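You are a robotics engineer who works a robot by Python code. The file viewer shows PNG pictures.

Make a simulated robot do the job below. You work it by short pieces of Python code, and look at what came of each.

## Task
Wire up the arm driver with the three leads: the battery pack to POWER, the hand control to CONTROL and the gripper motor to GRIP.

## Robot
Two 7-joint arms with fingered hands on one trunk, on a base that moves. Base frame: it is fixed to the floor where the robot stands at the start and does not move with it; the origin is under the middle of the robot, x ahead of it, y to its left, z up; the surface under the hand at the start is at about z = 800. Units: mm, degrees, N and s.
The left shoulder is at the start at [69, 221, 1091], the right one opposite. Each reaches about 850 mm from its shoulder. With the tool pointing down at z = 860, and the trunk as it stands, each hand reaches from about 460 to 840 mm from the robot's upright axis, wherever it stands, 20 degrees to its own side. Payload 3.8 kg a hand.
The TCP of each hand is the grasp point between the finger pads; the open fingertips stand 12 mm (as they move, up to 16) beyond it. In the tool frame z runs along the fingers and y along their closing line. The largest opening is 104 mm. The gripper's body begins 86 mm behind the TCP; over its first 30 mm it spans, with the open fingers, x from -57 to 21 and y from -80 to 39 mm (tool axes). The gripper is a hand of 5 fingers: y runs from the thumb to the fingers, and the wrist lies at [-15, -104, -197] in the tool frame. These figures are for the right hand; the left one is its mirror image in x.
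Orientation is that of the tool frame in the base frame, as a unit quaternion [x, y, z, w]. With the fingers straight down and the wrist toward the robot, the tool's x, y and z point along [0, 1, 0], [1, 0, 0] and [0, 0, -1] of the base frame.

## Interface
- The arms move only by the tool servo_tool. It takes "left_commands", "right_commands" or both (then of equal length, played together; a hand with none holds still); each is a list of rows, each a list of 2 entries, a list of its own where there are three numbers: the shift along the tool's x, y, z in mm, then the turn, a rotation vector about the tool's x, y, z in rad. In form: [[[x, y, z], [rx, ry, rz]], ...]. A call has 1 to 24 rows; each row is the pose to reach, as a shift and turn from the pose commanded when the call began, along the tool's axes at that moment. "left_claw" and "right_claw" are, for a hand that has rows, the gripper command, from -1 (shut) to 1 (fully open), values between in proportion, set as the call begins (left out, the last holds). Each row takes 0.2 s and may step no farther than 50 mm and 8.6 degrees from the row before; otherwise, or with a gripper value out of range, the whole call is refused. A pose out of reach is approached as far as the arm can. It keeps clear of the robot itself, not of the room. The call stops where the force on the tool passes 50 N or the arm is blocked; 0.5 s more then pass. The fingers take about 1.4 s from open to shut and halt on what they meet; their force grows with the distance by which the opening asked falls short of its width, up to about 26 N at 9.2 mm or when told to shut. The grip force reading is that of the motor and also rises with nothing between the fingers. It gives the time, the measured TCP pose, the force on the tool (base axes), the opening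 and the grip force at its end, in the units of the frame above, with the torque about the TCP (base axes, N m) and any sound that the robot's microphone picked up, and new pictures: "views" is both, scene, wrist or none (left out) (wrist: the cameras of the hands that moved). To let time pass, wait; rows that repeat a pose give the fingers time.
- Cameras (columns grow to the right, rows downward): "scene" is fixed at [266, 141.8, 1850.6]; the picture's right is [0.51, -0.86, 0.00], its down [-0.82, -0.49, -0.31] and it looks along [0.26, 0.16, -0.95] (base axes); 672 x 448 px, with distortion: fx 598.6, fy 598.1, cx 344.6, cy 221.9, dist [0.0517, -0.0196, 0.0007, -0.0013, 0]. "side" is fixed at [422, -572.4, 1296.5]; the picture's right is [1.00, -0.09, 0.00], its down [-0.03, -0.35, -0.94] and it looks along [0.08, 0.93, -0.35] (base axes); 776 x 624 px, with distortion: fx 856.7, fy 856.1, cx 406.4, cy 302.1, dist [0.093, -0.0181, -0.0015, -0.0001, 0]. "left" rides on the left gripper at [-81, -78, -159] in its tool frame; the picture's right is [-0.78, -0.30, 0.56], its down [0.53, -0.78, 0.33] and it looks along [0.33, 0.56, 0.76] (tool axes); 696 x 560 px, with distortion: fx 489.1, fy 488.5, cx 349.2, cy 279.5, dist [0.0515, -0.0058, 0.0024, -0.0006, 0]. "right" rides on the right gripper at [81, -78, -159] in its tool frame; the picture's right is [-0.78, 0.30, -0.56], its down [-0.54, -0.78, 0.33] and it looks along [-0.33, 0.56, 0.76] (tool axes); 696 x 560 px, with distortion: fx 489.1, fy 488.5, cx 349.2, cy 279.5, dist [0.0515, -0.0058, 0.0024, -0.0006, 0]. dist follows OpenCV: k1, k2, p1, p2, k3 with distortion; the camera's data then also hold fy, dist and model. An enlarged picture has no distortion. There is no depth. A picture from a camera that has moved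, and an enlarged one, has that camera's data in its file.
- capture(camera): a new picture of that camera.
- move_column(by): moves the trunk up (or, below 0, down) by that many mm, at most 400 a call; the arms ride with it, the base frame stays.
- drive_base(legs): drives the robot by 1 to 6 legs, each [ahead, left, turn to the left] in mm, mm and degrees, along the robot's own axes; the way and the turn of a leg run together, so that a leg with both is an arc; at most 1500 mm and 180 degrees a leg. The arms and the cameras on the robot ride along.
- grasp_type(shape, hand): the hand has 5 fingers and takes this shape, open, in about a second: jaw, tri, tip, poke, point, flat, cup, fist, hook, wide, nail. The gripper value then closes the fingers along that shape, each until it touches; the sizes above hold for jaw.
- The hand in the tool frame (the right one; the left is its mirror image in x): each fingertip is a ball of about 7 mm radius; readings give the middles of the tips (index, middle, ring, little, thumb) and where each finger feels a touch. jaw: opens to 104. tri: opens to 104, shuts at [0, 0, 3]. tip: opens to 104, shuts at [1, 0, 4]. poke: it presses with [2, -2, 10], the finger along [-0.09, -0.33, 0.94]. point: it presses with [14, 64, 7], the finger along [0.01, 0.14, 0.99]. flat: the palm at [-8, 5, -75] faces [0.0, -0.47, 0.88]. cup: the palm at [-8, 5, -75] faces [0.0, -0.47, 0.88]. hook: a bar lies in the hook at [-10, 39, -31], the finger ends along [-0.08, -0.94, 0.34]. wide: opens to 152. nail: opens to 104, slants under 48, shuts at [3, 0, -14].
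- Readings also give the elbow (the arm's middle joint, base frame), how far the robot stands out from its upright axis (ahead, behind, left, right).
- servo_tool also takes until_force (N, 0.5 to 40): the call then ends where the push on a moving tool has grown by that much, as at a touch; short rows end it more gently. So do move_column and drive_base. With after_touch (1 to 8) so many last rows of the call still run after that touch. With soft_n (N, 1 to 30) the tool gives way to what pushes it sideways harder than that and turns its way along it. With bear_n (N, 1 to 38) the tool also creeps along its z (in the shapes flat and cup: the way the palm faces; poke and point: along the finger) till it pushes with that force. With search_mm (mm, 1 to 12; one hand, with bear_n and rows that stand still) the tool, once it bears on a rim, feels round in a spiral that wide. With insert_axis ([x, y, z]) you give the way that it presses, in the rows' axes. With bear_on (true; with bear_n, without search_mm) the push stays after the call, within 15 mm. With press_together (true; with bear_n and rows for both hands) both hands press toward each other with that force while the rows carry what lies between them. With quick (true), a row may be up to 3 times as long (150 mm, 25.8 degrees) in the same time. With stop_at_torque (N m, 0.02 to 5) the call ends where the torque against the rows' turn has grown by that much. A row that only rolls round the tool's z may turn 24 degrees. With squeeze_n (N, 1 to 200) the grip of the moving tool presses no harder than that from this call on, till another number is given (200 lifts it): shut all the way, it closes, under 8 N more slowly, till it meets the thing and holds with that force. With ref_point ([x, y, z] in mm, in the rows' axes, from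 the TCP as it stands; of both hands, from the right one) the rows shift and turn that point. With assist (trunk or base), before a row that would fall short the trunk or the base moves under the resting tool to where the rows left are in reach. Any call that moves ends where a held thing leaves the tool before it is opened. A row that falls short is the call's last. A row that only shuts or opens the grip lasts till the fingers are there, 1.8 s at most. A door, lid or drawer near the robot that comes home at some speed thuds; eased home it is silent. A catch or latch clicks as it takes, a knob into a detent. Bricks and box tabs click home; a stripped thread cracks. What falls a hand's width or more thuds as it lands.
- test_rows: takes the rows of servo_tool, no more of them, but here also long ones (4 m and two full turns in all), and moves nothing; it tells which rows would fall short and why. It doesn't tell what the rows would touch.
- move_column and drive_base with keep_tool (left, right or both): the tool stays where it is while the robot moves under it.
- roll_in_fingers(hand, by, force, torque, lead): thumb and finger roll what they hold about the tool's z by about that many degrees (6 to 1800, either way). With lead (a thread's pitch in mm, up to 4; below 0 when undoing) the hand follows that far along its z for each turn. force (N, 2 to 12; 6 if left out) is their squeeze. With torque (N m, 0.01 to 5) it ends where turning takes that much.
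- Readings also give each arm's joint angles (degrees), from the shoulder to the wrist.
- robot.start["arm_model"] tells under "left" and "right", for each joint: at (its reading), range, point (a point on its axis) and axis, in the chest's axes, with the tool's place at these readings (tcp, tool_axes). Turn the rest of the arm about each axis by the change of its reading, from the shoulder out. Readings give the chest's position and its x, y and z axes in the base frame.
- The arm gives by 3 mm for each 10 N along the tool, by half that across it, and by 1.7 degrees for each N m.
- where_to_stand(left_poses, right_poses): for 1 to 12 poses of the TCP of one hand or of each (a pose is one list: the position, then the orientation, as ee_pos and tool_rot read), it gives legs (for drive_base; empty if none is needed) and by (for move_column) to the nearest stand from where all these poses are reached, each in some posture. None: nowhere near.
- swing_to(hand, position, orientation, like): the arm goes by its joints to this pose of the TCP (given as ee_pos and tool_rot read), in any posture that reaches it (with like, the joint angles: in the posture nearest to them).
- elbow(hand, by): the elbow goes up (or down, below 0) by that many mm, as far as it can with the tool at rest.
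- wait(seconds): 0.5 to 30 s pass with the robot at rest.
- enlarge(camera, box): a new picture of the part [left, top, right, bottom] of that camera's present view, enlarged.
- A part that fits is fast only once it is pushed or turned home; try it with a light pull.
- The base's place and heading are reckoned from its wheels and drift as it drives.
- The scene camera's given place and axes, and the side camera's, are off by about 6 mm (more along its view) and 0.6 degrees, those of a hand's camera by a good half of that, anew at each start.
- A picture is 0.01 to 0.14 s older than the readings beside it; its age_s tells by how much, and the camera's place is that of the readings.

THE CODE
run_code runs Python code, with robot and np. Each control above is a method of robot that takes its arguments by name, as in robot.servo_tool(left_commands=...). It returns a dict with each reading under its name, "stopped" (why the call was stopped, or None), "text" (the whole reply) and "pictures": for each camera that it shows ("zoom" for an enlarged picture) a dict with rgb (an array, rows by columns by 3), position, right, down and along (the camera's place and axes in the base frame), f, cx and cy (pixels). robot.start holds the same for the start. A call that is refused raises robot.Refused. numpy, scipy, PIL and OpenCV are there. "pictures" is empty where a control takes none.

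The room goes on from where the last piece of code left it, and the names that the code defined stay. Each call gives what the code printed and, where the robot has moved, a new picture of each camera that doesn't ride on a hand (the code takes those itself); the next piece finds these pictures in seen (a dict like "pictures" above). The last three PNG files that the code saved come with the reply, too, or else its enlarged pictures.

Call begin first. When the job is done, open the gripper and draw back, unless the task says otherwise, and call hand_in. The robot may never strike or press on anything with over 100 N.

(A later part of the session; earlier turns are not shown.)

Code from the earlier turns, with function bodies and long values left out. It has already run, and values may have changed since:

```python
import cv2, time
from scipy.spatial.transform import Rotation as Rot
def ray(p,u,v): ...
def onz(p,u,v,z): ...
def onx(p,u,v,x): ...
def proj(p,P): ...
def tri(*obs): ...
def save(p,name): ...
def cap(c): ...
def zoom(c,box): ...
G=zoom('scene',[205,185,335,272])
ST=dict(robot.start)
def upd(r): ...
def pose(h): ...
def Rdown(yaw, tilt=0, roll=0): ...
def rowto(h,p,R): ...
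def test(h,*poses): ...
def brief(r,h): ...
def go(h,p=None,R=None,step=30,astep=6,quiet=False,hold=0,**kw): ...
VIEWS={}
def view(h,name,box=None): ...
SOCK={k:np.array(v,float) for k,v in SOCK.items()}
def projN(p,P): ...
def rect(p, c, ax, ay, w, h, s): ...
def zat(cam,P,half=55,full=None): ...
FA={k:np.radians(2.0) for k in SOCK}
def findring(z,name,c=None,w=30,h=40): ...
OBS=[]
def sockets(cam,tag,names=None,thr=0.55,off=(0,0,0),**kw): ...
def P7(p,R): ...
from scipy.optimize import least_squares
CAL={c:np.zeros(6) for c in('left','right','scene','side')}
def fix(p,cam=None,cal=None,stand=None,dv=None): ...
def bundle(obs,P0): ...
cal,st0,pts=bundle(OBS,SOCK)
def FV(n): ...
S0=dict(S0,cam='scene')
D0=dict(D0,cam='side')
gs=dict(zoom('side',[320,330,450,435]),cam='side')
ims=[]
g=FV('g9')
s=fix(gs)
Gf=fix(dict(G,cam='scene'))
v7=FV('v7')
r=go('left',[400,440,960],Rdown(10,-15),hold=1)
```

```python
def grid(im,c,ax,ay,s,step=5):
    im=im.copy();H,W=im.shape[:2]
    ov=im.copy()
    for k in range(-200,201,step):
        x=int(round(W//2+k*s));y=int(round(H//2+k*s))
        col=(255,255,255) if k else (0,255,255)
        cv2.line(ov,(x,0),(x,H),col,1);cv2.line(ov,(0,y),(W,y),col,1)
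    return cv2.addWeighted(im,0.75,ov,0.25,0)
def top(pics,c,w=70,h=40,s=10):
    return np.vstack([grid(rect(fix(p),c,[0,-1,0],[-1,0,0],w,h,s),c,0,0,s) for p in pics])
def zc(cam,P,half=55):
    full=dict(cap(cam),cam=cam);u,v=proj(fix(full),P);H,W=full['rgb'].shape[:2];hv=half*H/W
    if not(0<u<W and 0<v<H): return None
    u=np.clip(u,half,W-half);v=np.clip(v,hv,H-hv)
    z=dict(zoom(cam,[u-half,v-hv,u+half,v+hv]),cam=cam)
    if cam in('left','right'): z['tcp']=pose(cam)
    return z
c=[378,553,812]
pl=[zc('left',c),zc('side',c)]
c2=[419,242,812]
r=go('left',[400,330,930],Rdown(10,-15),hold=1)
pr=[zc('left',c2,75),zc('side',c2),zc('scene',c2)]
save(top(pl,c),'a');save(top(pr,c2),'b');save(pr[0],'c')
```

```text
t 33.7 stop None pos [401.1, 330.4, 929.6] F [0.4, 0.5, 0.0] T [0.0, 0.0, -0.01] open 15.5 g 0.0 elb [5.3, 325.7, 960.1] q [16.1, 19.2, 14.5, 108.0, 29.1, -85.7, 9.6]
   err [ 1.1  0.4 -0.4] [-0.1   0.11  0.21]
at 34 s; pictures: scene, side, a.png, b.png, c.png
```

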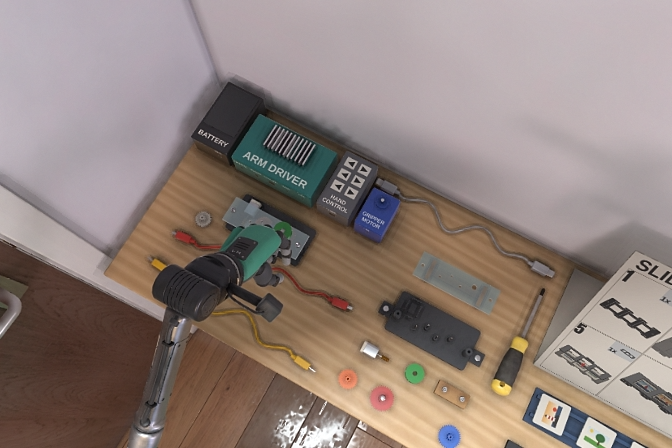

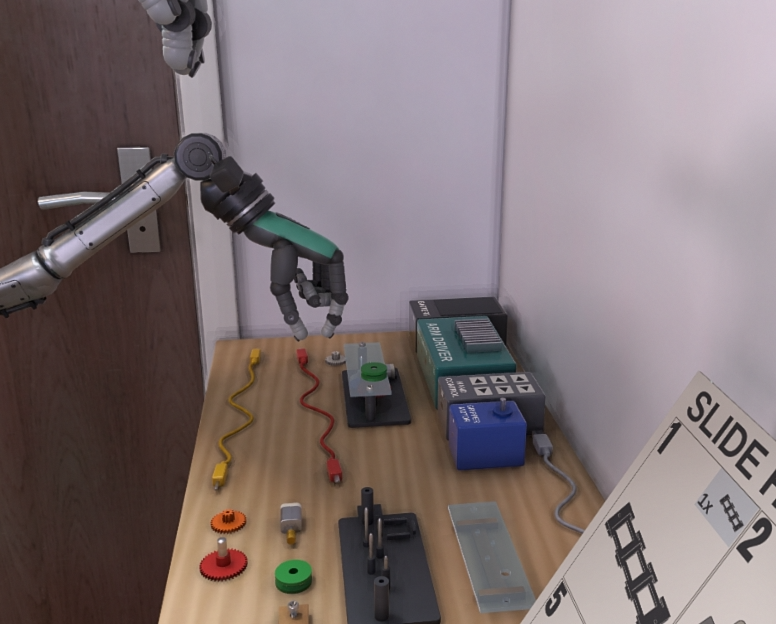

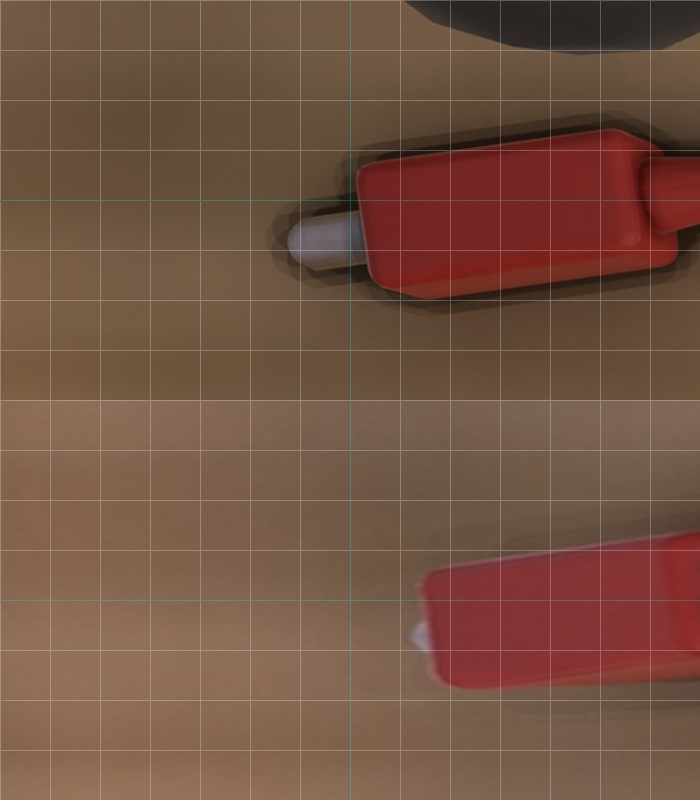

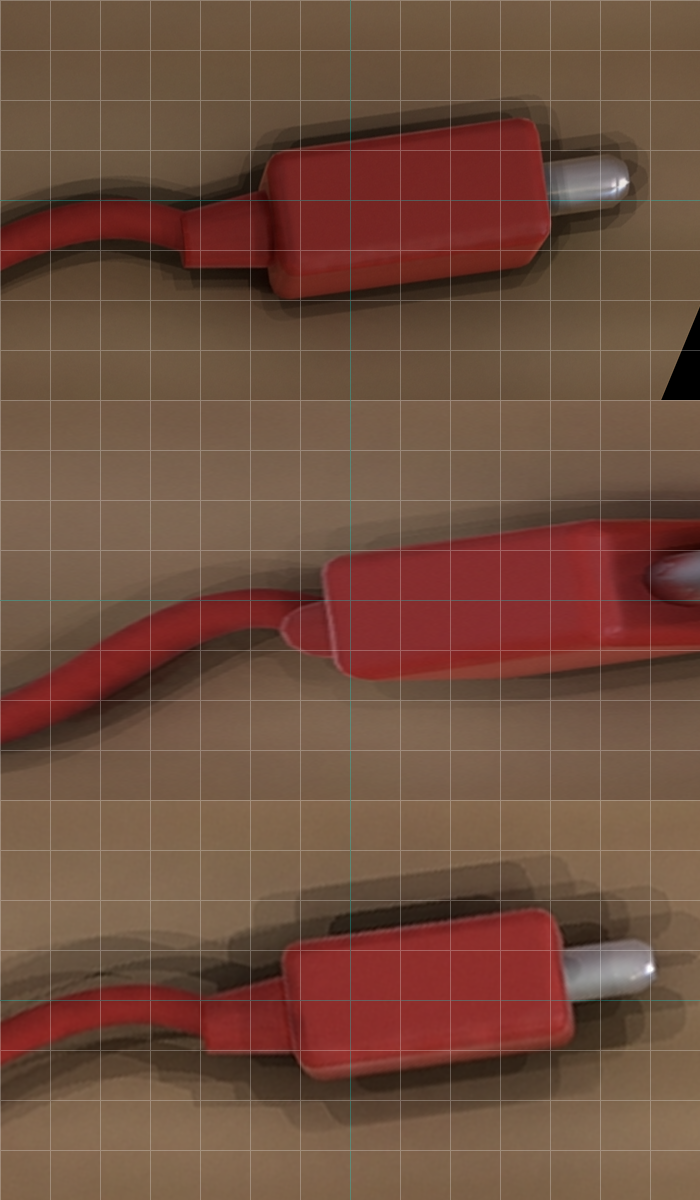

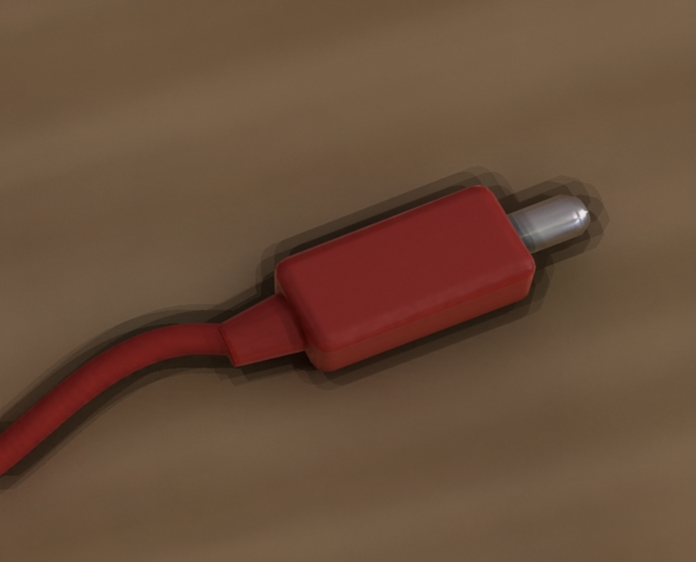

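```python
def addobs(name,guess,*obs,sig=0.3):
    PT[name]=np.array(guess,float)
    for p,u,v,tag in obs: OBS.append(dict(tag=tag,name=name,pic=p,uv=np.array([u,v],float),stand=p.get('stand',1),sig=sig))
PT=dict(SOCK);G=dict(G,cam='scene');g9=VIEWS['g9']
addobs('pBR',[488,338,842],(g9,645,126,'v9'),(gs,425,376,'side'),(G,537,264,'scene'))
addobs('wheel',[470,381,856],(g9,424,202,'v9'),(gs,321,224,'side'),(G,399,233,'scene'),(VIEWS['v7'],295.5,218.5,'v7'),(VIEWS['v10'],481.5,293,'v10'))
addobs('sR',[464,347,847],(g9,623,229,'v9'),(gs,300,337,'side'),(G,477,305,'scene'))
addobs('sL',[459,478,847],(g9,43,294,'v9'),(gs,251,77,'side'),(G,146,126,'scene'))
cal,st0,pts=bundle(OBS,PT);CAL.update(cal)
# ---- plug model
from scipy.spatial import ConvexHull
def sph(n=60):
    i=np.arange(n)+.5;ph=np.arccos(1-2*i/n);th=np.pi*(1+5**.5)*i
    return np.vstack([np.c_[np.cos(th)*np.sin(ph),np.sin(th)*np.sin(ph),np.cos(ph)],np.eye(3),-np.eye(3)])
SP=sph(300);CI=np.array([[0,np.cos(t),np.sin(t)] for t in np.linspace(0,2*np.pi,48,endpoint=False)])
def parts(d):
    # plug frame: origin at the middle of the body's front face, x along the pin, z up
    L,W,H,r=d['L'],d['W'],d['H'],d['r']
    body=np.vstack([SP*r+[x,y,z] for x in(-r,-L+r) for y in(W/2-r,r-W/2) for z in(H/2-r,r-H/2)])
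    if 'pw' in d: pin=np.array([[x,y,z] for x in(0,d['pl']) for y in(d['pw']/2,-d['pw']/2) for z in(d['ph']/2,-d['ph']/2)],float)
    else: pin=np.vstack([CI*d['pr'],SP*d['pr']+[d['pl']-d['pr'],0,0]])
    rel=np.vstack([CI*d['r1']+[-L,0,0],CI*d['r2']+[-L-d['rl'],0,0]])
    return [body,pin,rel]
DIM=dict(red=dict(L=28,W=13,H=11,r=1.8,pr=2.6,pl=9.5,r1=3.8,r2=2.8,rl=9))
def occl(pic,P,caps):
    o=pic['position'];out=np.zeros(len(P),bool)
    D=P-o;Ln=np.linalg.norm(D,axis=1);D=D/Ln[:,None]
    for c,rad in caps:
        t=(c-o)@D.T;dist=np.linalg.norm(o+D*t[:,None]-c,axis=1)
        out|=(dist<rad)&(t<Ln+2)
    return out
def fingercaps(h):
    p,R=pose(h);T=np.array(ST[h+'_fingertips'],float);caps=[]
    for t,dirn in((T[0],[0,.45,-.9]),(T[4],[0,-.45,-.9])):
        for s_ in np.arange(0,60,4): caps.append((p+R.apply(t+np.array(dirn)*s_),8.3+min(s_,20)*0.15+max(0,s_-30)*.2))
    return caps
def sil(pic,d,p,R,caps=(),gap=0.8):
    prs=parts(d);hs=[];out=[]
    for X in prs:
        uv=projN(pic,R.apply(X)+p);hs.append((ConvexHull(uv).vertices,uv))
    sc=pic['f']/((p-pic['position'])@pic['along'])
    for k,X in enumerate(prs):
        vi,uv=hs[k];ring=np.r_[vi,vi[0]];seg=np.linalg.norm(np.diff(uv[ring],axis=0),axis=1);cum=np.r_[0,np.cumsum(seg)]
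        for s_ in np.arange(0,cum[-1],gap*sc*(0.6 if k==1 else 1)):
            i=np.searchsorted(cum,s_,'right')-1;t=(s_-cum[i])/seg[i];a,b=ring[i],ring[i+1]
            e=(uv[b]-uv[a])/seg[i];n=np.array([e[1],-e[0]]);q=uv[a]*(1-t)+uv[b]*t;Xm=X[a]*(1-t)+X[b]*t
            ok=True
            for j in range(3):
                if j==k: continue
                ins=cv2.pointPolygonTest(hs[j][1][hs[j][0]].astype(np.float32),(float(q[0]),float(q[1])),True)>-0.4*sc
                if ins:
                    camx=R.inv().apply(pic['position']-p)[0]
                    if not(k==1 and j==0 and camx>20 and Xm[0]>1): ok=False
            if ok: out.append((k,a,b,t,q,n,Xm))
    if len(caps):
        oc=occl(pic,R.apply(np.array([o[6] for o in out]))+p,caps);out=[o for o,c in zip(out,oc) if not c]
    return out,sc
def feat(pic):
    if '_f' not in pic:
        im=cv2.GaussianBlur(pic['rgb'].astype(np.float32),(0,0),1.0)+6
        s_=im.sum(2,keepdims=True);pic['_f']=np.concatenate([im/s_*3,np.log(s_)*0.18],2).astype(np.float32)
    return pic['_f']
def fitplug(pics,d,p,R,caps=(),dims=(),wins=(3,2,1.2,.8,.5),prior=(5,5,5,10,10,10),wts=None,show=True):
    pics=[fix(q) for q in pics if q is not None];d=dict(d);p=np.array(p,float);p00,R00=p.copy(),R
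    wts=wts or [1]*len(pics)
    for win in wins:
        M=[]
        for pic,wt in zip(pics,wts):
            S,sc=sil(pic,d,p,R,caps);F=feat(pic);ts=np.arange(-win*sc-1,win*sc+1.01,.5)
            if not S: M.append(None);continue
            q=np.array([s_[4] for s_ in S]);n=np.array([s_[5] for s_ in S])
            U=(q[:,None,:]+ts[None,:,None]*n[:,None,:]).astype(np.float32)
            V=cv2.remap(F,U[...,0],U[...,1],cv2.INTER_LINEAR,borderMode=cv2.BORDER_REPLICATE)
            gm=np.linalg.norm(V[:,4:]-V[:,:-4],axis=2);tt=ts[2:-2]
            j=(gm*np.exp(-.5*(tt/(win*sc*.8))**2)).argmax(1);g_=gm[np.arange(len(S)),j]
            M.append((pic,S,q+n*tt[j][:,None],n,sc,np.clip(g_/0.06,0,1)*wt))
        def res(x):
            dd=dict(d);dd.update({k:d[k]+x[6+i] for i,k in enumerate(dims)});prs=parts(dd)
            pp=p+x[:3];RR=Rot.from_rotvec(np.radians(x[3:6]))*R;out=[]
            for m in M:
                if m is None: continue
                pic,S,tg,n,sc,w=m
                X=np.array([prs[k][a]*(1-t)+prs[k][b]*t for k,a,b,t,_,_,_ in S])
                out+=list(((projN(pic,RR.apply(X)+pp)-tg)*n).sum(1)/sc*w/0.15)
            out+=list(np.r_[pp-p00,np.degrees((RR*R00.inv()).as_rotvec())]/np.array(prior))+list(x[6:]/1.0)
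            return np.array(out)
        s=least_squares(res,np.zeros(6+len(dims)),loss='cauchy',f_scale=max(1,win*2.5))
        x=s.x;p=p+x[:3];R=Rot.from_rotvec(np.radians(x[3:6]))*R;d.update({k:round(d[k]+x[6+i],2) for i,k in enumerate(dims)})
    print('plug front',p,'ypr',R.as_euler('ZYX',degrees=True),'tip',p+R.apply([d['pl'],0,0]),'med',round(float(np.median(abs(s.fun))*.15),3),{k:d[k] for k in dims})
    if show: showplug(pics,d,p,R,caps,fixed=True)
    return p,R,d
def showplug(pics,d,p,R,caps=(),fixed=False,name='fit'):
    ims=[]
    for pic in pics:
        if pic is None: continue
        if not fixed: pic=fix(pic)
        S,sc=sil(pic,d,p,R,caps);k=11/sc;c=proj(pic,p+R.apply([-10,0,0]))
        A_=np.array([[k,0,300-c[0]*k],[0,k,280-c[1]*k]]);im=cv2.warpAffine(pic['rgb'],A_,(600,560),flags=cv2.INTER_CUBIC)
        im=(255*(im/255.)**0.75).astype(np.uint8)
        for s_ in S: cv2.circle(im,tuple(int(round(v)) for v in A_@np.r_[s_[4],1]),1,(0,255,0),-1)
        ims.append(im)
    save(np.hstack(ims),name)
def Rz(a): return Rot.from_euler('z',a,degrees=True)
pR,RR_,dd=fitplug(pr[:1],DIM['red'],[421,223,805.5],Rz(-82),prior=(5,5,0.01,.01,.01,10),dims=('L','W','H','pl','pr','r'))
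showplug(pr,dd,pR,RR_)
```

```text
rms 0.08834120467486224 max 0.29904010832302863
left [-0.29  0.71 -3.49  0.04 -0.05 -0.15] sd [0.44 0.4  0.55 0.06 0.07 0.07]
right [ 0. -0. -0.  0.  0. -0.] sd [3.  3.  3.  0.3 0.3 0.3]
scene [-0.39  0.21  2.27 -0.31  0.38 -0.39] sd [3.53 3.91 1.83 0.21 0.19 0.08]
side [ 4.21  0.82  9.41  0.14 -0.07 -0.12] sd [2.1  2.71 3.57 0.13 0.1  0.23]
stand [-1.03  0.23 -0.05]
CHARGE [538.45 516.71 828.51] [0.32 0.31 0.56]
CONTROL [541.17 453.08 828.77] [0.29 0.23 0.51]
GRIP [542.61 421.26 828.67] [0.28 0.22 0.49]
IN [549.86 257.16 828.83] [0.32 0.32 0.5 ]
LIFT [543.98 389.41 828.74] [0.27 0.22 0.48]
LINK [546.89 327.79 828.44] [0.28 0.25 0.48]
OUT [536.39 563.42 828.59] [0.36 0.4  0.6 ]
POWER [539.81 484.86 828.65] [0.3  0.27 0.54]
pBR [488.46 338.55 841.85] [0.35 0.33 0.64]
sL [459.66 478.12 847.2 ] [0.37 0.47 0.78]
sR [464.32 346.81 847.23] [0.36 0.35 0.7 ]
wheel [470.44 381.37 855.35] [0.3  0.3  0.62]
v10 [-0.02 -0.04 -0.01 -0.01  0.   -0.  ]
v2 [-0.05  0.07  0.04  0.02  0.01  0.01]
v3 [ 0.13 -0.38  0.56 -0.02 -0.1  -0.03]
v4 [-0.07  0.2   0.11  0.06  0.    0.01]
v5 [ 0.05 -0.12  0.02 -0.02 -0.01 -0.03]
v6 [-0.29  0.04  0.03  0.03  0.04  0.02]
v7 [ 0.11 -0.03 -0.09 -0.04 -0.01 -0.02]
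v8 [-0.14  0.07 -0.43 -0.01  0.04  0.01]
v9 [ 0.27  0.07 -0.13 -0.02 -0.02  0.  ]
plug front [421.85 222.04 805.5 ] ypr [-81.67   0.    -0.  ] tip [423.23 212.63 805.5 ] med 0.034 {'L': np.float64(27.41), 'W': np.float64(12.97), 'H': np.float64(10.73), 'pl': np.float64(9.51), 'pr': np.float64(2.69), 'r': np.float64(1.73)}
at 34 s; pictures: fit.png
```

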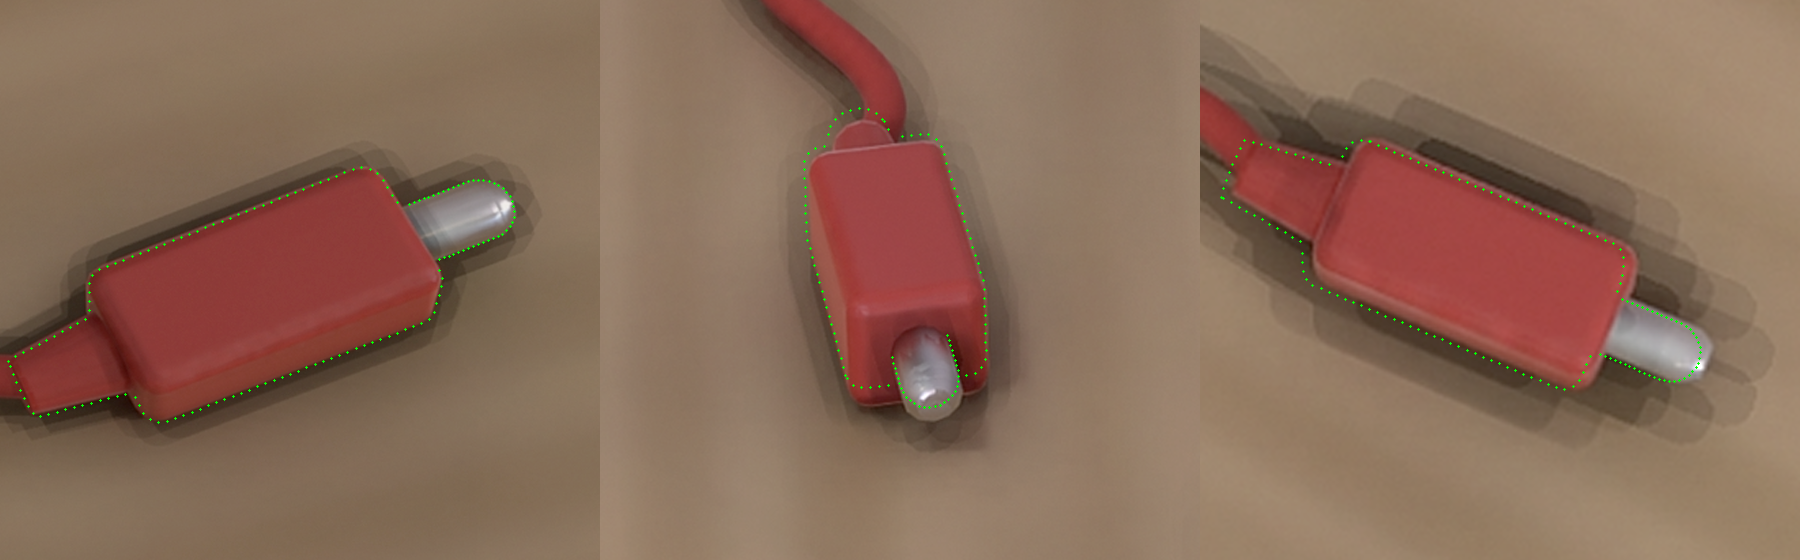

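```python
SOCK.update({k:pts[k] for k in SOCK})
p_,R_,d_=fitplug(pr,dd,pR,RR_,prior=(5,5,5,.01,.01,10),dims=('L','W','H','pl','pr','r','rl'),wts=[1,.5,.3],show=False)
DIM['red']=dict(d_)
def claw(w): return float(np.clip(-1+2*w/104,-1,1))
def fine(h,p,R,tol=0.3,n=3,**kw):
    r=go(h,p,R,quiet=True,hold=1,**kw)
    for i in range(n):
        pe,Re=pose(h)
        if r['stopped'] or (np.linalg.norm(pe-p)<tol and np.degrees((Re*R.inv()).magnitude())<0.25): break
        r=go(h,p,R,quiet=True,hold=1)
    brief(r,h);pe,Re=pose(h);print('   err',pe-p,np.degrees((Re*R.inv()).as_rotvec()))
    return r
def grasppose(p,R,back,tilt=-15,rev=False,zball=807.6):
    yaw=R.as_euler('ZYX',degrees=True)[0]
    Rg=Rdown(yaw+(-90 if rev else 90),tilt)
    c=p+R.apply([-back,0,0]);c[2]=zball
    return c-Rg.apply([-0.7,-0.5,3.6]),Rg
pg,Rg=grasppose(pR,RR_,15)
print(pg)
r=go('left',pg+[0,0,60],Rg,left_claw=claw(25))
r=fine('left',pg+[0,0,18],Rg)
print(ST['left_fingertips'])
pics=[zc('left',pR+[0,12,0],90),zc('side',pR+[0,12,5])]
p_,R_,d_=fitplug(pics[:1],DIM['red'],p_,R_,caps=fingercaps('left'),prior=(5,5,0.01,.01,.01,10),show=False)
save(pics[0],'a');save(pics[1],'b')
```

```text
plug front [422.24 221.52 804.27] ypr [-81.72  -0.    -0.  ] tip [423.58 212.31 804.27] med 0.027 {'L': np.float64(28.15), 'W': np.float64(13.02), 'H': np.float64(11.75), 'pl': np.float64(9.31), 'pr': np.float64(2.72), 'r': np.float64(2.31), 'rl': np.float64(8.6)}
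[419.94 238.54 810.9 ]
t 35.5 stop None pos [420.2, 238.0, 870.3] F [0.8, -1.1, 0.1] T [0.04, 0.0, -0.01] open 23.8 g 0.1 elb [-0.9, 284.2, 946.0] q [14.2, 12.5, 2.4, 104.4, 19.7, -75.8, 14.6]
   err [ 0.26 -0.54 -0.6 ] [-0.16  0.08 -0.16]
t 38.2 stop None pos [419.5, 239.6, 829.3] F [1.3, 0.3, 0.1] T [-0.01, -0.03, 0.06] open 23.8 g 0.1 elb [-13.3, 280.1, 941.6] q [11.8, 11.9, 2.0, 100.0, 19.2, -69.2, 13.2]
   err [-0.44  1.06  0.4 ] [0.16 0.13 0.01]
[[0.3, 19.0, 4.1], [8.7, -3.4, -47.2], [25.1, -6.7, -55.7], [36.3, -7.9, -61.8], [-0.5, -20.6, 3.6]]
plug front [422.61 220.87 804.27] ypr [-81.72  -0.    -0.  ] tip [423.95 211.65 804.27] med 0.046 {}
at 38 s; pictures: scene, side, a.png, b.png
```

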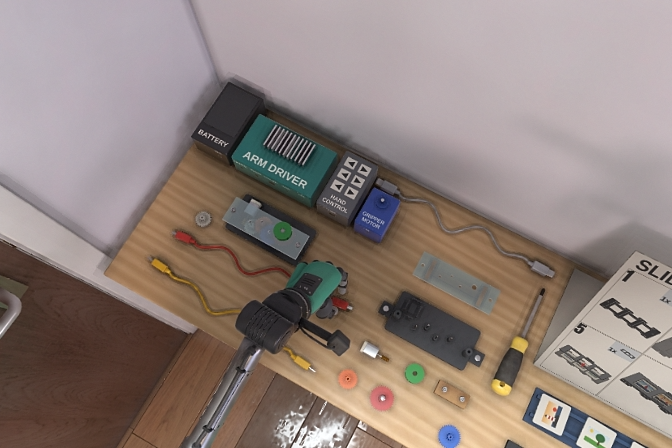

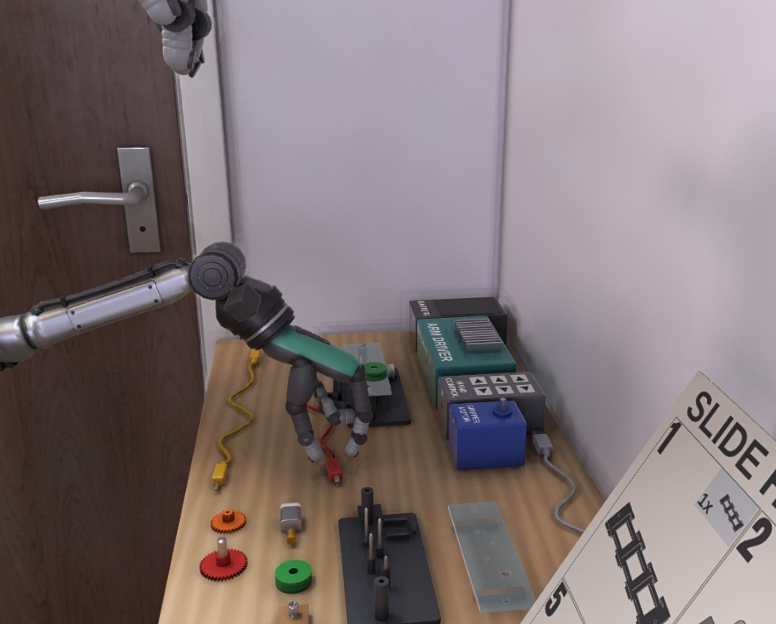

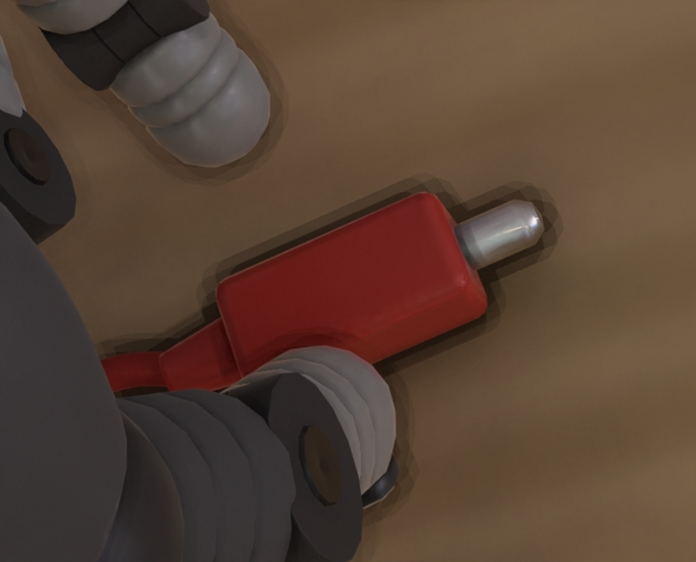

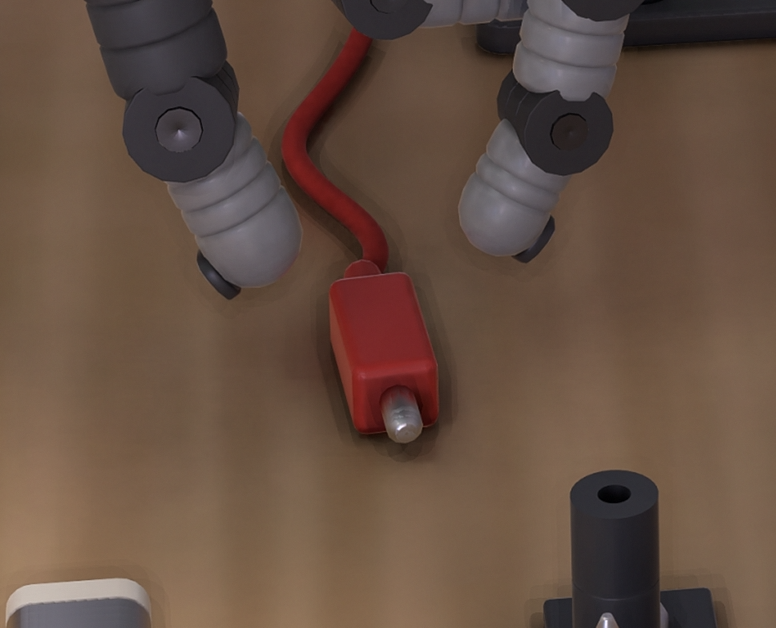

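```python
pg,Rg=grasppose(p_,R_,15,zball=807)
print(pg)
r=go('left',pg+[0,0,5],Rg,hold=1)
r=go('left',pg+[0,0,-4],Rg,step=0.7,until_force=2.5)
print(r['text'])
```

```text
[420.72 237.37 810.3 ]
t 38.9 stop None pos [421.0, 236.6, 815.4] F [1.3, -0.3, 0.0] T [0.01, 0.01, -0.03] open 23.8 g 0.1 elb [-14.9, 286.4, 944.8] q [11.3, 13.0, 0.6, 98.4, 20.0, -66.4, 14.3]
   err [ 0.28 -0.77  0.1 ] [-0.39 -0.15  0.08]
t 41.1 stop stopped in row 8 (left hand): the force on the tool changed by as much as was asked; the commanded pose now lies on the row's line, as far along as the tool got pos [420.8, 236.7, 812.3] F [0.8, 1.3, 0.9] T [0.0, 0.03, 0.03] open 25.3 g 0.1 elb [-14.9, 286.4, 944.8] q [11.3, 12.9, 0.5, 97.7, 20.0, -65.8, 14.1]
   >> left_touch: [-, -, -, -, [4.7, -22.0, 11.1]]
   >> stopped in row 8 (left hand): the force on the tool changed by as much as was asked; the commanded pose now lies on the row's line, as far along as the tool got
   err [ 0.08 -0.67  6.  ] [-0.39 -0.15  0.08]
time: 41.1
left_ee_pos: [420.8, 236.7, 812.3]
left_tool_rot: [0.648, 0.75, -0.087, 0.102]
left_wrist_force: [0.8, 1.3, 0.9]
left_torque: [0.0, 0.03, 0.03]
left_opening: 25.3
left_grasp_force: 0.1
left_shape: tip
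left_fingertips: [[0.3, 19.0, 4.1], [8.7, -3.4, -47.2], [25.1, -6.7, -55.7], [36.3, -7.9, -61.8], [-0.5, -20.6, 3.6]]
left_touch: [-, -, -, -, [4.7, -22.0, 11.1]]
left_joint angles: [11.3, 12.9, 0.5, 97.7, 20.0, -65.8, 14.1]
left_elbow: [-14.9, 286.4, 944.8]
right_ee_pos: [298.6, -120.9, 1261.2]
right_tool_rot: [0.707, 0.708, -0.002, -0.001]
right_wrist_force: [0.6, 0.3, 0.0]
right_torque: [0.03, -0.02, 0.0]
right_opening: 104.0
right_grasp_force: 0.1
right_shape: jaw
right_fingertips: [[5.7, 58.2, 3.2], [-11.5, 58.2, 3.8], [-28.8, 59.0, -0.1], [-42.8, 56.7, -19.1], [-0.1, -58.7, 1.5]]
right_joint angles: [109.6, 46.2, -62.4, 117.4, -97.9, 107.2, -113.5]
right_elbow: [128.6, -414.4, 1292.6]
left joints allow a turn about the tool's z of: [120.0, -150.0]
trunk travel left (down, up): [-295.0, 161.0]
robot x, y, heading: [-109.1, 0.4, -0.1]
stands out: [578.0, 354.0, 341.0, 486.0]
chest position: [-120.9, 0.4, 1223.5]
chest axes: [[0.9975, 0.0015, -0.07], [-0.0015, 1.0, 0.0], [0.07, 0.0001, 0.9975]]
stopped in row 8 (left hand): the force on the tool changed by as much as was asked; the commanded pose now lies on the row's line, as far along as the tool got
at 41 s; pictures: scene, side
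```

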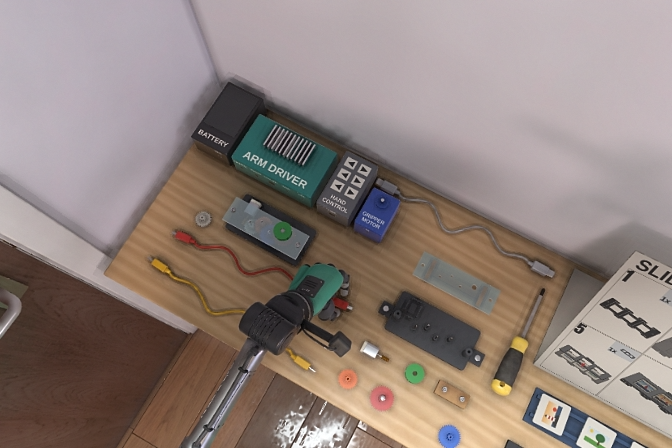

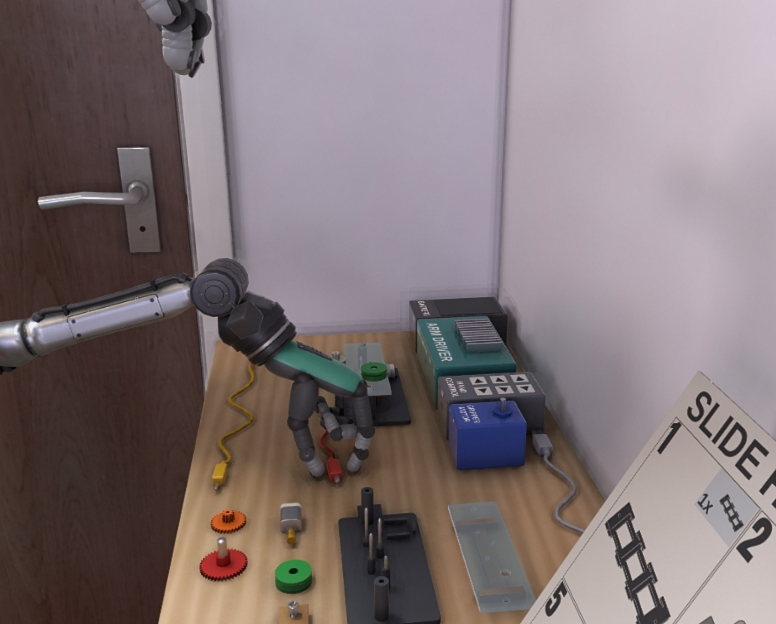

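```python
Z=[[0,0,0],[0,0,0]]
def still(h,n=3,**kw):
    r=upd(robot.servo_tool(**{h+'_commands':[Z]*n},**kw));brief(r,h);return r
def rel(h,d,n=1,hold=0,w=(0,0,0),quiet=False,**kw):
    # shift d (base axes) and turn w (base axes, degrees) from the commanded pose
    p0,R0=pose(h);dt=R0.inv().apply(np.array(d,float));wt=R0.inv().apply(np.radians(np.array(w,float)))
    rows=[[(dt*i/n).tolist(),(wt*i/n).tolist()] for i in range(1,n+1)];rows+=[rows[-1]]*hold
    r=upd(robot.servo_tool(**{h+'_commands':rows},**kw))
    if not quiet or r['stopped']: brief(r,h)
    return r
r=still('left',6,left_claw=-1,squeeze_n=16)
print(ST['left_fingertips'])
r=rel('left',[0,0,15],n=4,hold=2)
def look(kind,p,R,h='left',cams=('left','side'),wts=None,**kw):
    c=p+R.apply([-10,0,0])
    pics=[zc(cm,c,90 if cm in('left','right') else 55) for cm in cams]
    q,Rq,d=fitplug(pics,DIM[kind],p,R,caps=fingercaps(h),wts=wts,**kw)
    pt,Rt=pose(h)
    global INH,LASTP;INH=(Rt.inv().apply(q-pt),Rt.inv()*Rq);LASTP=pics
    print('in hand',INH[0])
    return q,Rq,d
def held(h='left'):
    pt,Rt=pose(h);return pt+Rt.apply(INH[0]),Rt*INH[1]
q,Rq,d=look('red',pR+[0,0,15],RR_)
```

```text
t 43.7 stop None pos [421.3, 237.2, 813.2] F [-0.12, 0.0, 0.94] T [0.02, 0.0, -0.01] open 9.6 g 7.2 elb [-18.8, 285.9, 943.2] q [11.0, 13.0, 0.6, 98.0, 20.1, -65.8, 14.1]
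   >> left_touch: [[-1.2, 5.7, 4.3], -, -, -, [0.3, -8.5, 3.4]]
[[-1.1, 10.9, 4.6], [9.0, -1.8, -59.4], [25.6, -3.4, -66.2], [36.9, -5.2, -70.9], [0.1, -12.8, 2.9]]
t 45.0 stop None pos [419.4, 237.4, 826.8] F [0.05, -0.21, -0.22] T [0.01, -0.01, 0.02] open 9.9 g 6.7 elb [-13.8, 286.6, 941.5] q [11.8, 13.4, 0.6, 99.6, 20.1, -68.3, 14.6]
   >> left_touch: [[-0.8, 6.0, 4.3], -, -, -, [-1.5, -7.1, 3.1]]
plug front [422.55 221.52 818.89] ypr [-82.63  -1.11  -0.24] tip [423.74 212.29 819.07] med 0.07 {}
in hand [-13.57   0.89  11.82]
at 45 s; pictures: scene, side, fit.png
```

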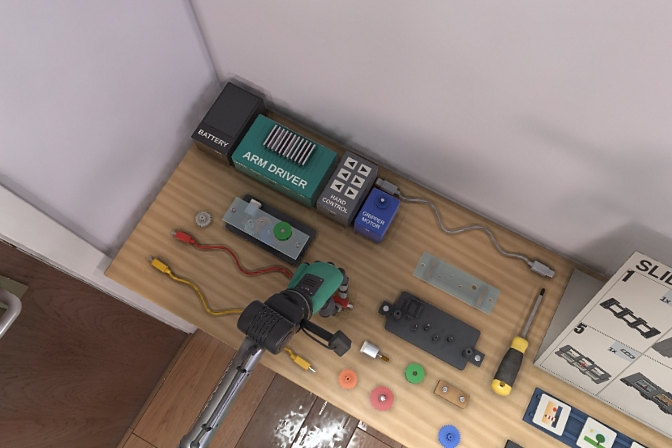

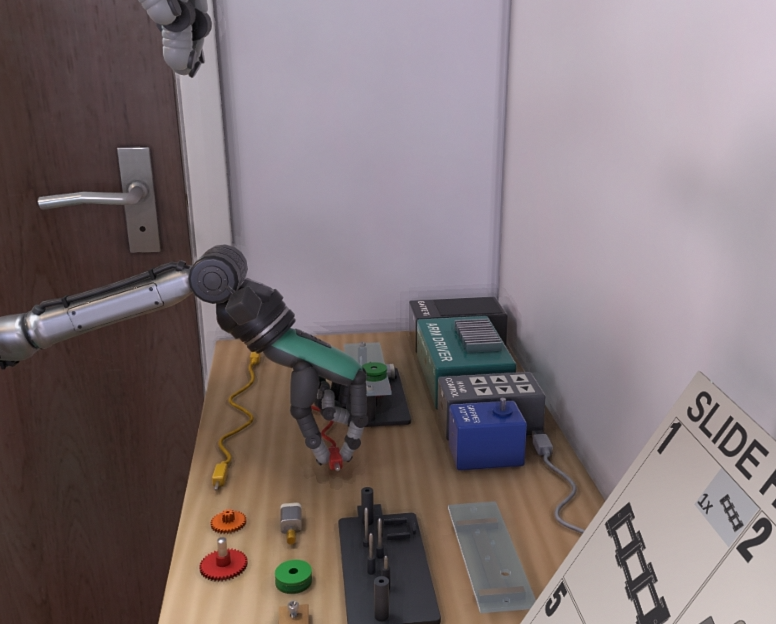

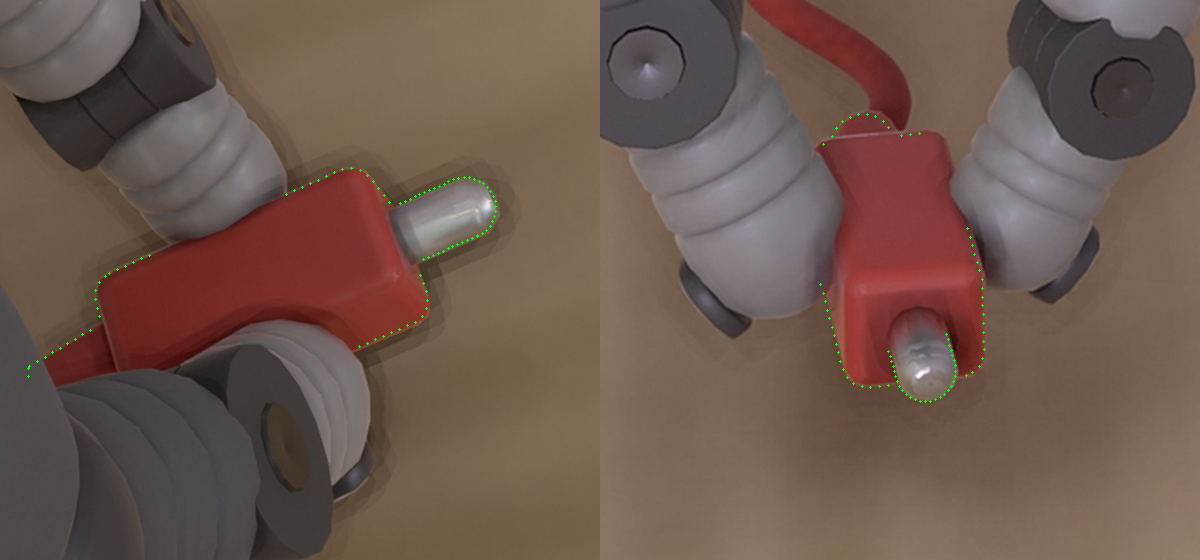

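```python
r=still('left',6,left_claw=-1,squeeze_n=200)
print(ST['left_fingertips'])
r=rel('left',[10,40,50],n=8,hold=2)
q,Rq,d=look('red',*held())
save(zoom('side',[230,300,470,500]),'a')
```

```text
t 46.3 stop None pos [419.4, 237.3, 826.8] F [0.26, 0.08, -0.12] T [-0.02, 0.0, 0.01] open 8.8 g 11.4 elb [-13.8, 286.6, 941.5] q [11.8, 13.3, 0.6, 99.6, 20.1, -68.3, 14.6]
   >> left_touch: [[-1.3, 5.6, 4.6], -, -, -, [-1.1, -6.8, 3.1]]
[[-1.1, 10.9, 4.6], [9.0, -1.8, -59.4], [25.6, -3.4, -66.2], [36.9, -5.2, -70.9], [-0.9, -12.2, 3.1]]
t 48.4 stop None pos [431.6, 277.2, 878.7] F [0.42, 0.03, -0.16] T [0.04, 0.01, -0.01] open 8.8 g 11.4 elb [5.9, 311.7, 958.0] q [16.7, 17.6, 4.5, 100.6, 25.6, -75.4, 12.7]
   >> left_touch: [[-0.6, 6.0, 4.6], -, -, -, [-0.6, -7.1, 3.0]]
plug front [433.5  260.46 870.67] ypr [-79.54  -0.33  -3.47] tip [435.19 251.31 870.73] med 0.172 {}
in hand [-14.19  -0.47  12.11]
at 49 s; pictures: scene, side, fit.png, a.png
```

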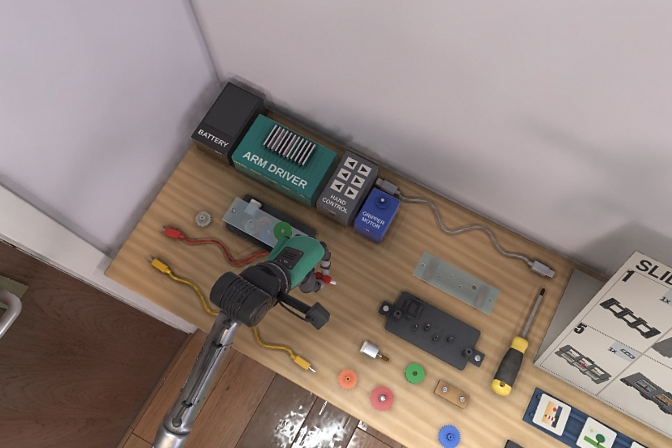

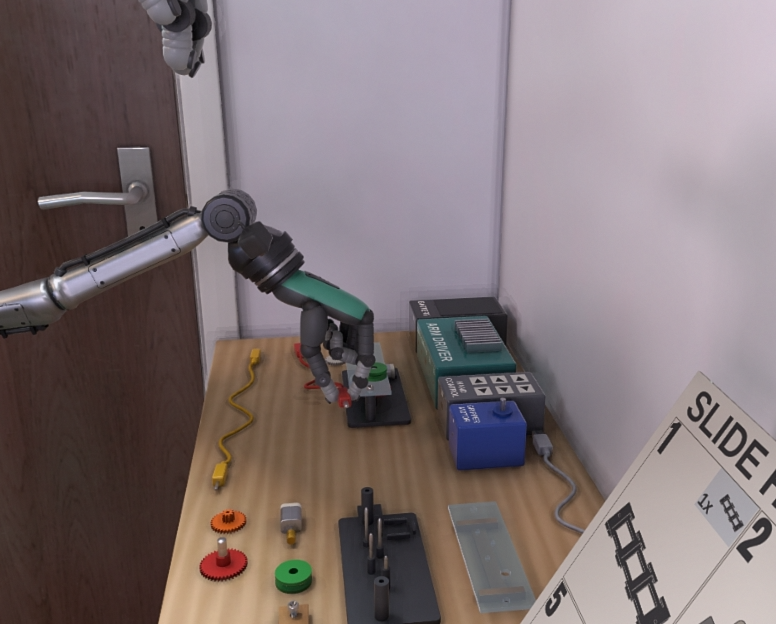

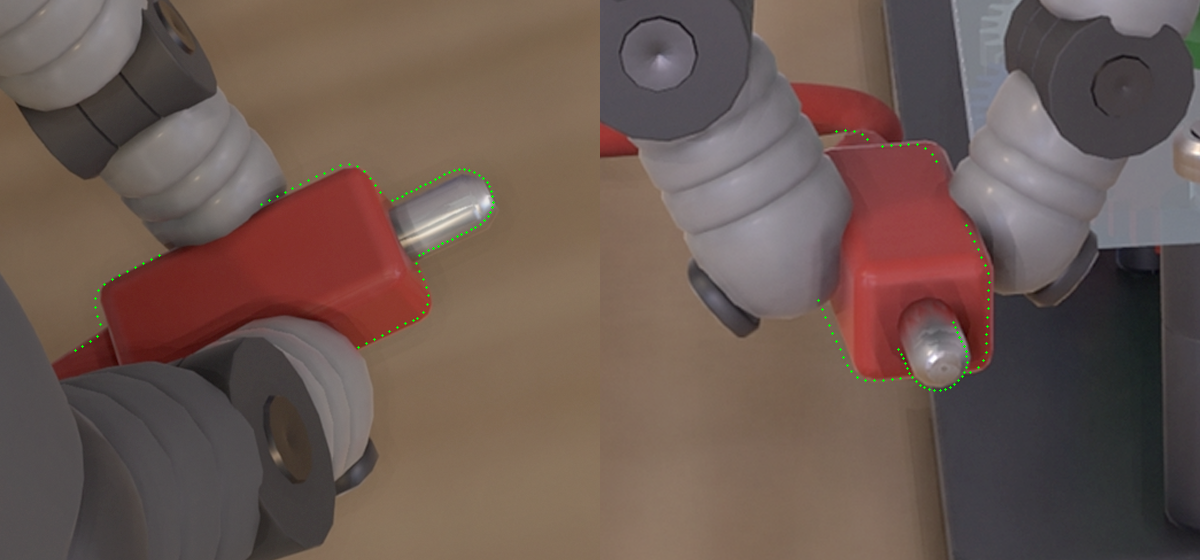

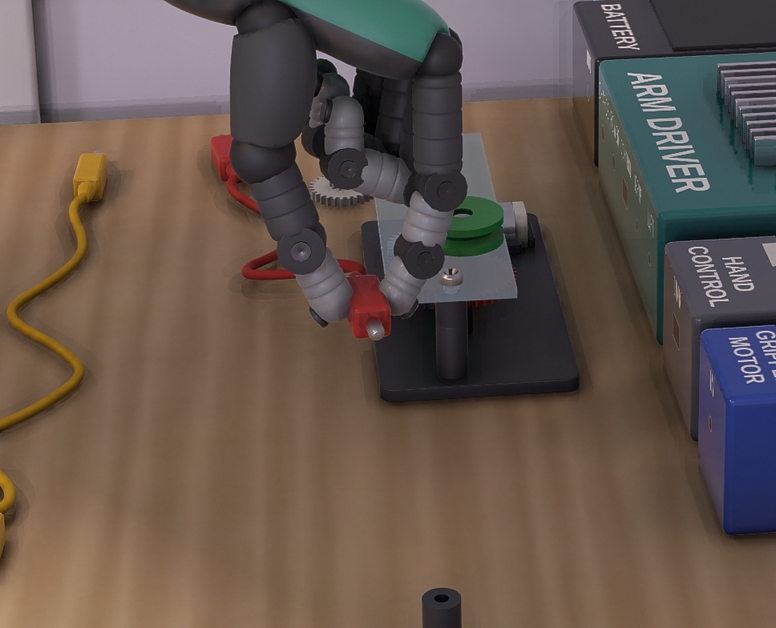

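```python
AM=robot.start['arm_model']
def chest():
    return np.array(ST['chest position'],float),np.array(ST['chest axes'],float).T
def fk(h,q,ch=None):
    m=AM[h];cp,cM=ch or chest();M=np.eye(3);t=np.zeros(3);pts=[]
    for i in range(7):
        a=np.array(m['axis'][i]);p=np.array(m['point'][i]);pts.append(M@p+t)
        Ri=Rot.from_rotvec(a/np.linalg.norm(a)*np.radians(q[i]-m['at'][i])).as_matrix()
        t=M@(p-Ri@p)+t;M=M@Ri
    return cp+cM@(M@np.array(m['tcp'])+t),cM@M@np.array(m['tool_axes']).T,[cp+cM@p for p in pts]
def ik(h,p,R,q0=None,ch=None,n=25,seed=0):
    rg=np.array(AM[h]['range']);rs=np.random.RandomState(seed);out=[];Rm=R.as_matrix()
    for k in range(n):
        q=np.array(q0 if (k==0 and q0 is not None) else rs.uniform(rg[:,0],rg[:,1]),float);q=np.clip(q,rg[:,0]+1.1,rg[:,1]-1.1)
        def res(q):
            a,M,_=fk(h,q,ch);return np.r_[a-p,300*Rot.from_matrix(M@Rm.T).as_rotvec()]
        s=least_squares(res,q,bounds=(rg[:,0]+1,rg[:,1]-1),max_nfev=60)
        if np.linalg.norm(s.fun)<1: out.append((s.x,np.minimum(s.x-rg[:,0],rg[:,1]-s.x).min(),fk(h,s.x,ch)[2][3]))
    return out
a,M,P_=fk('left',ST['left_joint angles']);print(a,ST['left_ee_pos'],P_[3],ST['left_elbow'])
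chl=(np.array([-83.5,0,1100.4]),np.array([[0.9789,0,-0.2041],[0,1,0],[0.2041,0,0.9789]]).T)
for nm,ch in(('now',None),('low',chl)):
    for p,yaw in (([375,540,812],188),([395,500,812],170)):
        print(nm,p,yaw)
        for q,mg,e in sorted(ik('left',np.array(p,float),Rdown(yaw,-15),ch=ch,n=16),key=lambda x:-x[1])[:4]: print('   ',q.round(),round(mg),e.round())
```

```text
[431.32 277.35 878.33] [431.6, 277.2, 878.7] [  8.09 312.06 956.56] [5.9, 311.7, 958.0]
now [375, 540, 812] 188
now [395, 500, 812] 170
low [375, 540, 812] 188
    [  99.   47. -109.   40.  -88.  113.    3.] 2 [ 176.  414. 1073.]
low [395, 500, 812] 170
    [ 76.  -6.  59.  57.  88. 107. -55.] 8 [226. 217. 978.]
    [ 106.   48. -117.   57.  -89.  108.    1.] 7 [ 171.  420. 1094.]
    [ 70.  -2.  47.  57. 100. 114. -55.] 1 [216. 234. 957.]
    [ 70.  -1.  46.  57. 101. 114. -55.] 1 [215. 236. 956.]
at 49 s; pictures: none, as the robot has not moved
```

```python
def chest_at(bx,by,up):
    f=up/120.;a=np.arcsin(0.2041*(1-f)+0.070*f)
    return (np.array([bx+29*(1-f)-11*f,by,1100.4+up*1.02]),Rot.from_euler('y',a).as_matrix())
def best(p,R,ch,q0,h='left'):
    rg=np.array(AM[h]['range']);Rm=R.as_matrix();mid=rg.mean(1);hw=(rg[:,1]-rg[:,0])/2
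    def res(q):
        a,M,_=fk(h,q,ch);return np.r_[a-p,300*Rot.from_matrix(M@Rm.T).as_rotvec(),0.5*((q-mid)/hw)**4]
    s=least_squares(res,np.array(q0,float),bounds=(rg[:,0],rg[:,1]),max_nfev=150)
    return s.x.round(),round(np.linalg.norm(s.fun[:6]),1),fk(h,s.x,ch)[2][3].round()
PS=dict(OUT=([520,563,836],Rdown(92,-15),[50,10,10,60,0,-90,80]),POWER=([524,485,836],Rdown(92,-15),[50,10,10,60,0,-90,80]),IN=([534,257,836],Rdown(92,-15),[50,10,10,60,0,-90,80]),
 hi=([440,300,1150],Rdown(100,-15),[70,10,10,100,0,-100,80]),yR=([297,251,812],Rdown(0,-15),[10,10,0,110,20,-70,10]),yL=([311,545,812],Rdown(0,15),[20,40,20,80,40,-70,0]),GRIPrev=([526,421,836],Rdown(-88,15),[50,40,10,60,60,-70,-80]),grey=([660,-20,812],Rdown(0,-15),[50,0,-20,40,0,-60,20]))
for st in((-110,0,120),(-110,0,60),(-40,0,120),(-20,50,120)):
    print(st)
    for k,(p,R,q0) in PS.items(): print('  ',k,*best(np.array(p,float),R,chest_at(*st),q0))
```

```text
(-110, 0, 120)
   OUT [ 63.  20.  13.  20. -36. -58.  86.] 0.0 [ 166.  328. 1104.]
   POWER [ 51.  15.   3.  43. -27. -72.  89.] 0.0 [ 144.  299. 1049.]
   IN [ 52.   5. -27.  47. -17. -90. 113.] 0.0 [ 154.  231. 1045.]
   hi [  62.  -18.   12.   87.  -71. -115.   63.] 0.0 [ 172.  135. 1099.]
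   yR [-14.  29.   4. 119.  35. -61.  15.] 0.0 [-132.  363.  968.]
   yL [ -8.  35.  24.  96.  35. -58. -21.] 0.0 [-104.  400.  989.]
   GRIPrev [  69.   28.  -15.   11.   65.  -79. -126.] 38.7 [ 167.  353. 1136.]
   grey [ 69. -12. -33.  11.  24. -31.  25.] 67.5 [ 184.  146. 1121.]
(-110, 0, 60)
   OUT [ 57.  14.  24.  51. -38. -72.  71.] 0.0 [167. 305. 993.]
   POWER [ 51.   9.  16.  62. -36. -81.  76.] 0.0 [154. 276. 965.]
   IN [ 50.  -2. -10.  65. -34. -99.  98.] 0.0 [154. 206. 958.]
   hi [  76.  -23.   17.   87.  -82. -115.   55.] 0.3 [ 201.  115. 1079.]
   yR [-15.  43.   7. 131.  41. -63.  28.] 0.0 [-116.  422.  950.]
   yL [-11.  41.  31. 106.  41. -64. -16.] 0.0 [-107.  424.  949.]
   GRIPrev [  79.   31.  -30.   11.   78.  -86. -123.] 12.5 [ 190.  360. 1098.]
   grey [ 78. -13. -31.  11.  25. -38.  24.] 33.8 [ 211.  142. 1083.]
(-40, 0, 120)
   OUT [ 37.  16.  21.  62. -28. -72.  74.] 0.0 [ 163.  312. 1002.]
   POWER [ 32.  11.  13.  72. -29. -80.  80.] 0.0 [149. 284. 983.]
   IN [ 32.  -1. -11.  75. -35. -96. 101.] 0.0 [152. 210. 976.]
   hi [  54.  -23.   10.  106.  -79. -115.   52.] 7.7 [ 215.  112. 1068.]
   yR [-29.  20.  13. 130.  35. -61.   6.] 0.0 [-136.  325.  976.]
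   yL [-15.  22.  38. 107.  35. -63. -33.] 0.0 [-78. 347. 964.]
   GRIPrev [  59.   42.  -42.   32.   98.  -80. -118.] 0.0 [ 190.  401. 1105.]
   grey [ 68. -12. -44.  11.  33. -33.  27.] 9.6 [ 251.  140. 1117.]
(-20, 50, 120)
   OUT [ 29.  12.  18.  76. -28. -79.  76.] 0.0 [154. 341. 975.]
   POWER [ 26.   7.  10.  82. -31. -85.  83.] 0.0 [145. 314. 964.]
   IN [  30.   -4.  -15.   78.  -37. -101.  104.] 0.0 [160. 241. 970.]
   hi [  46.  -23.    2.  111.  -78. -115.   55.] 45.7 [ 210.  158. 1039.]
   yR [-20.  74. -24. 135.  10. -42.  78.] 0.0 [  -3.  549. 1126.]
   yL [-21.  16.  36. 117.  31. -63. -28.] 0.0 [-88. 369. 961.]
   GRIPrev [  45.   48.  -35.   57.   96.  -75. -104.] 0.0 [ 164.  475. 1078.]
   grey [ 69. -16. -59.  11.  39. -33.  38.] 8.1 [ 262.  166. 1116.]
at 49 s; pictures: none, as the robot has not moved
```

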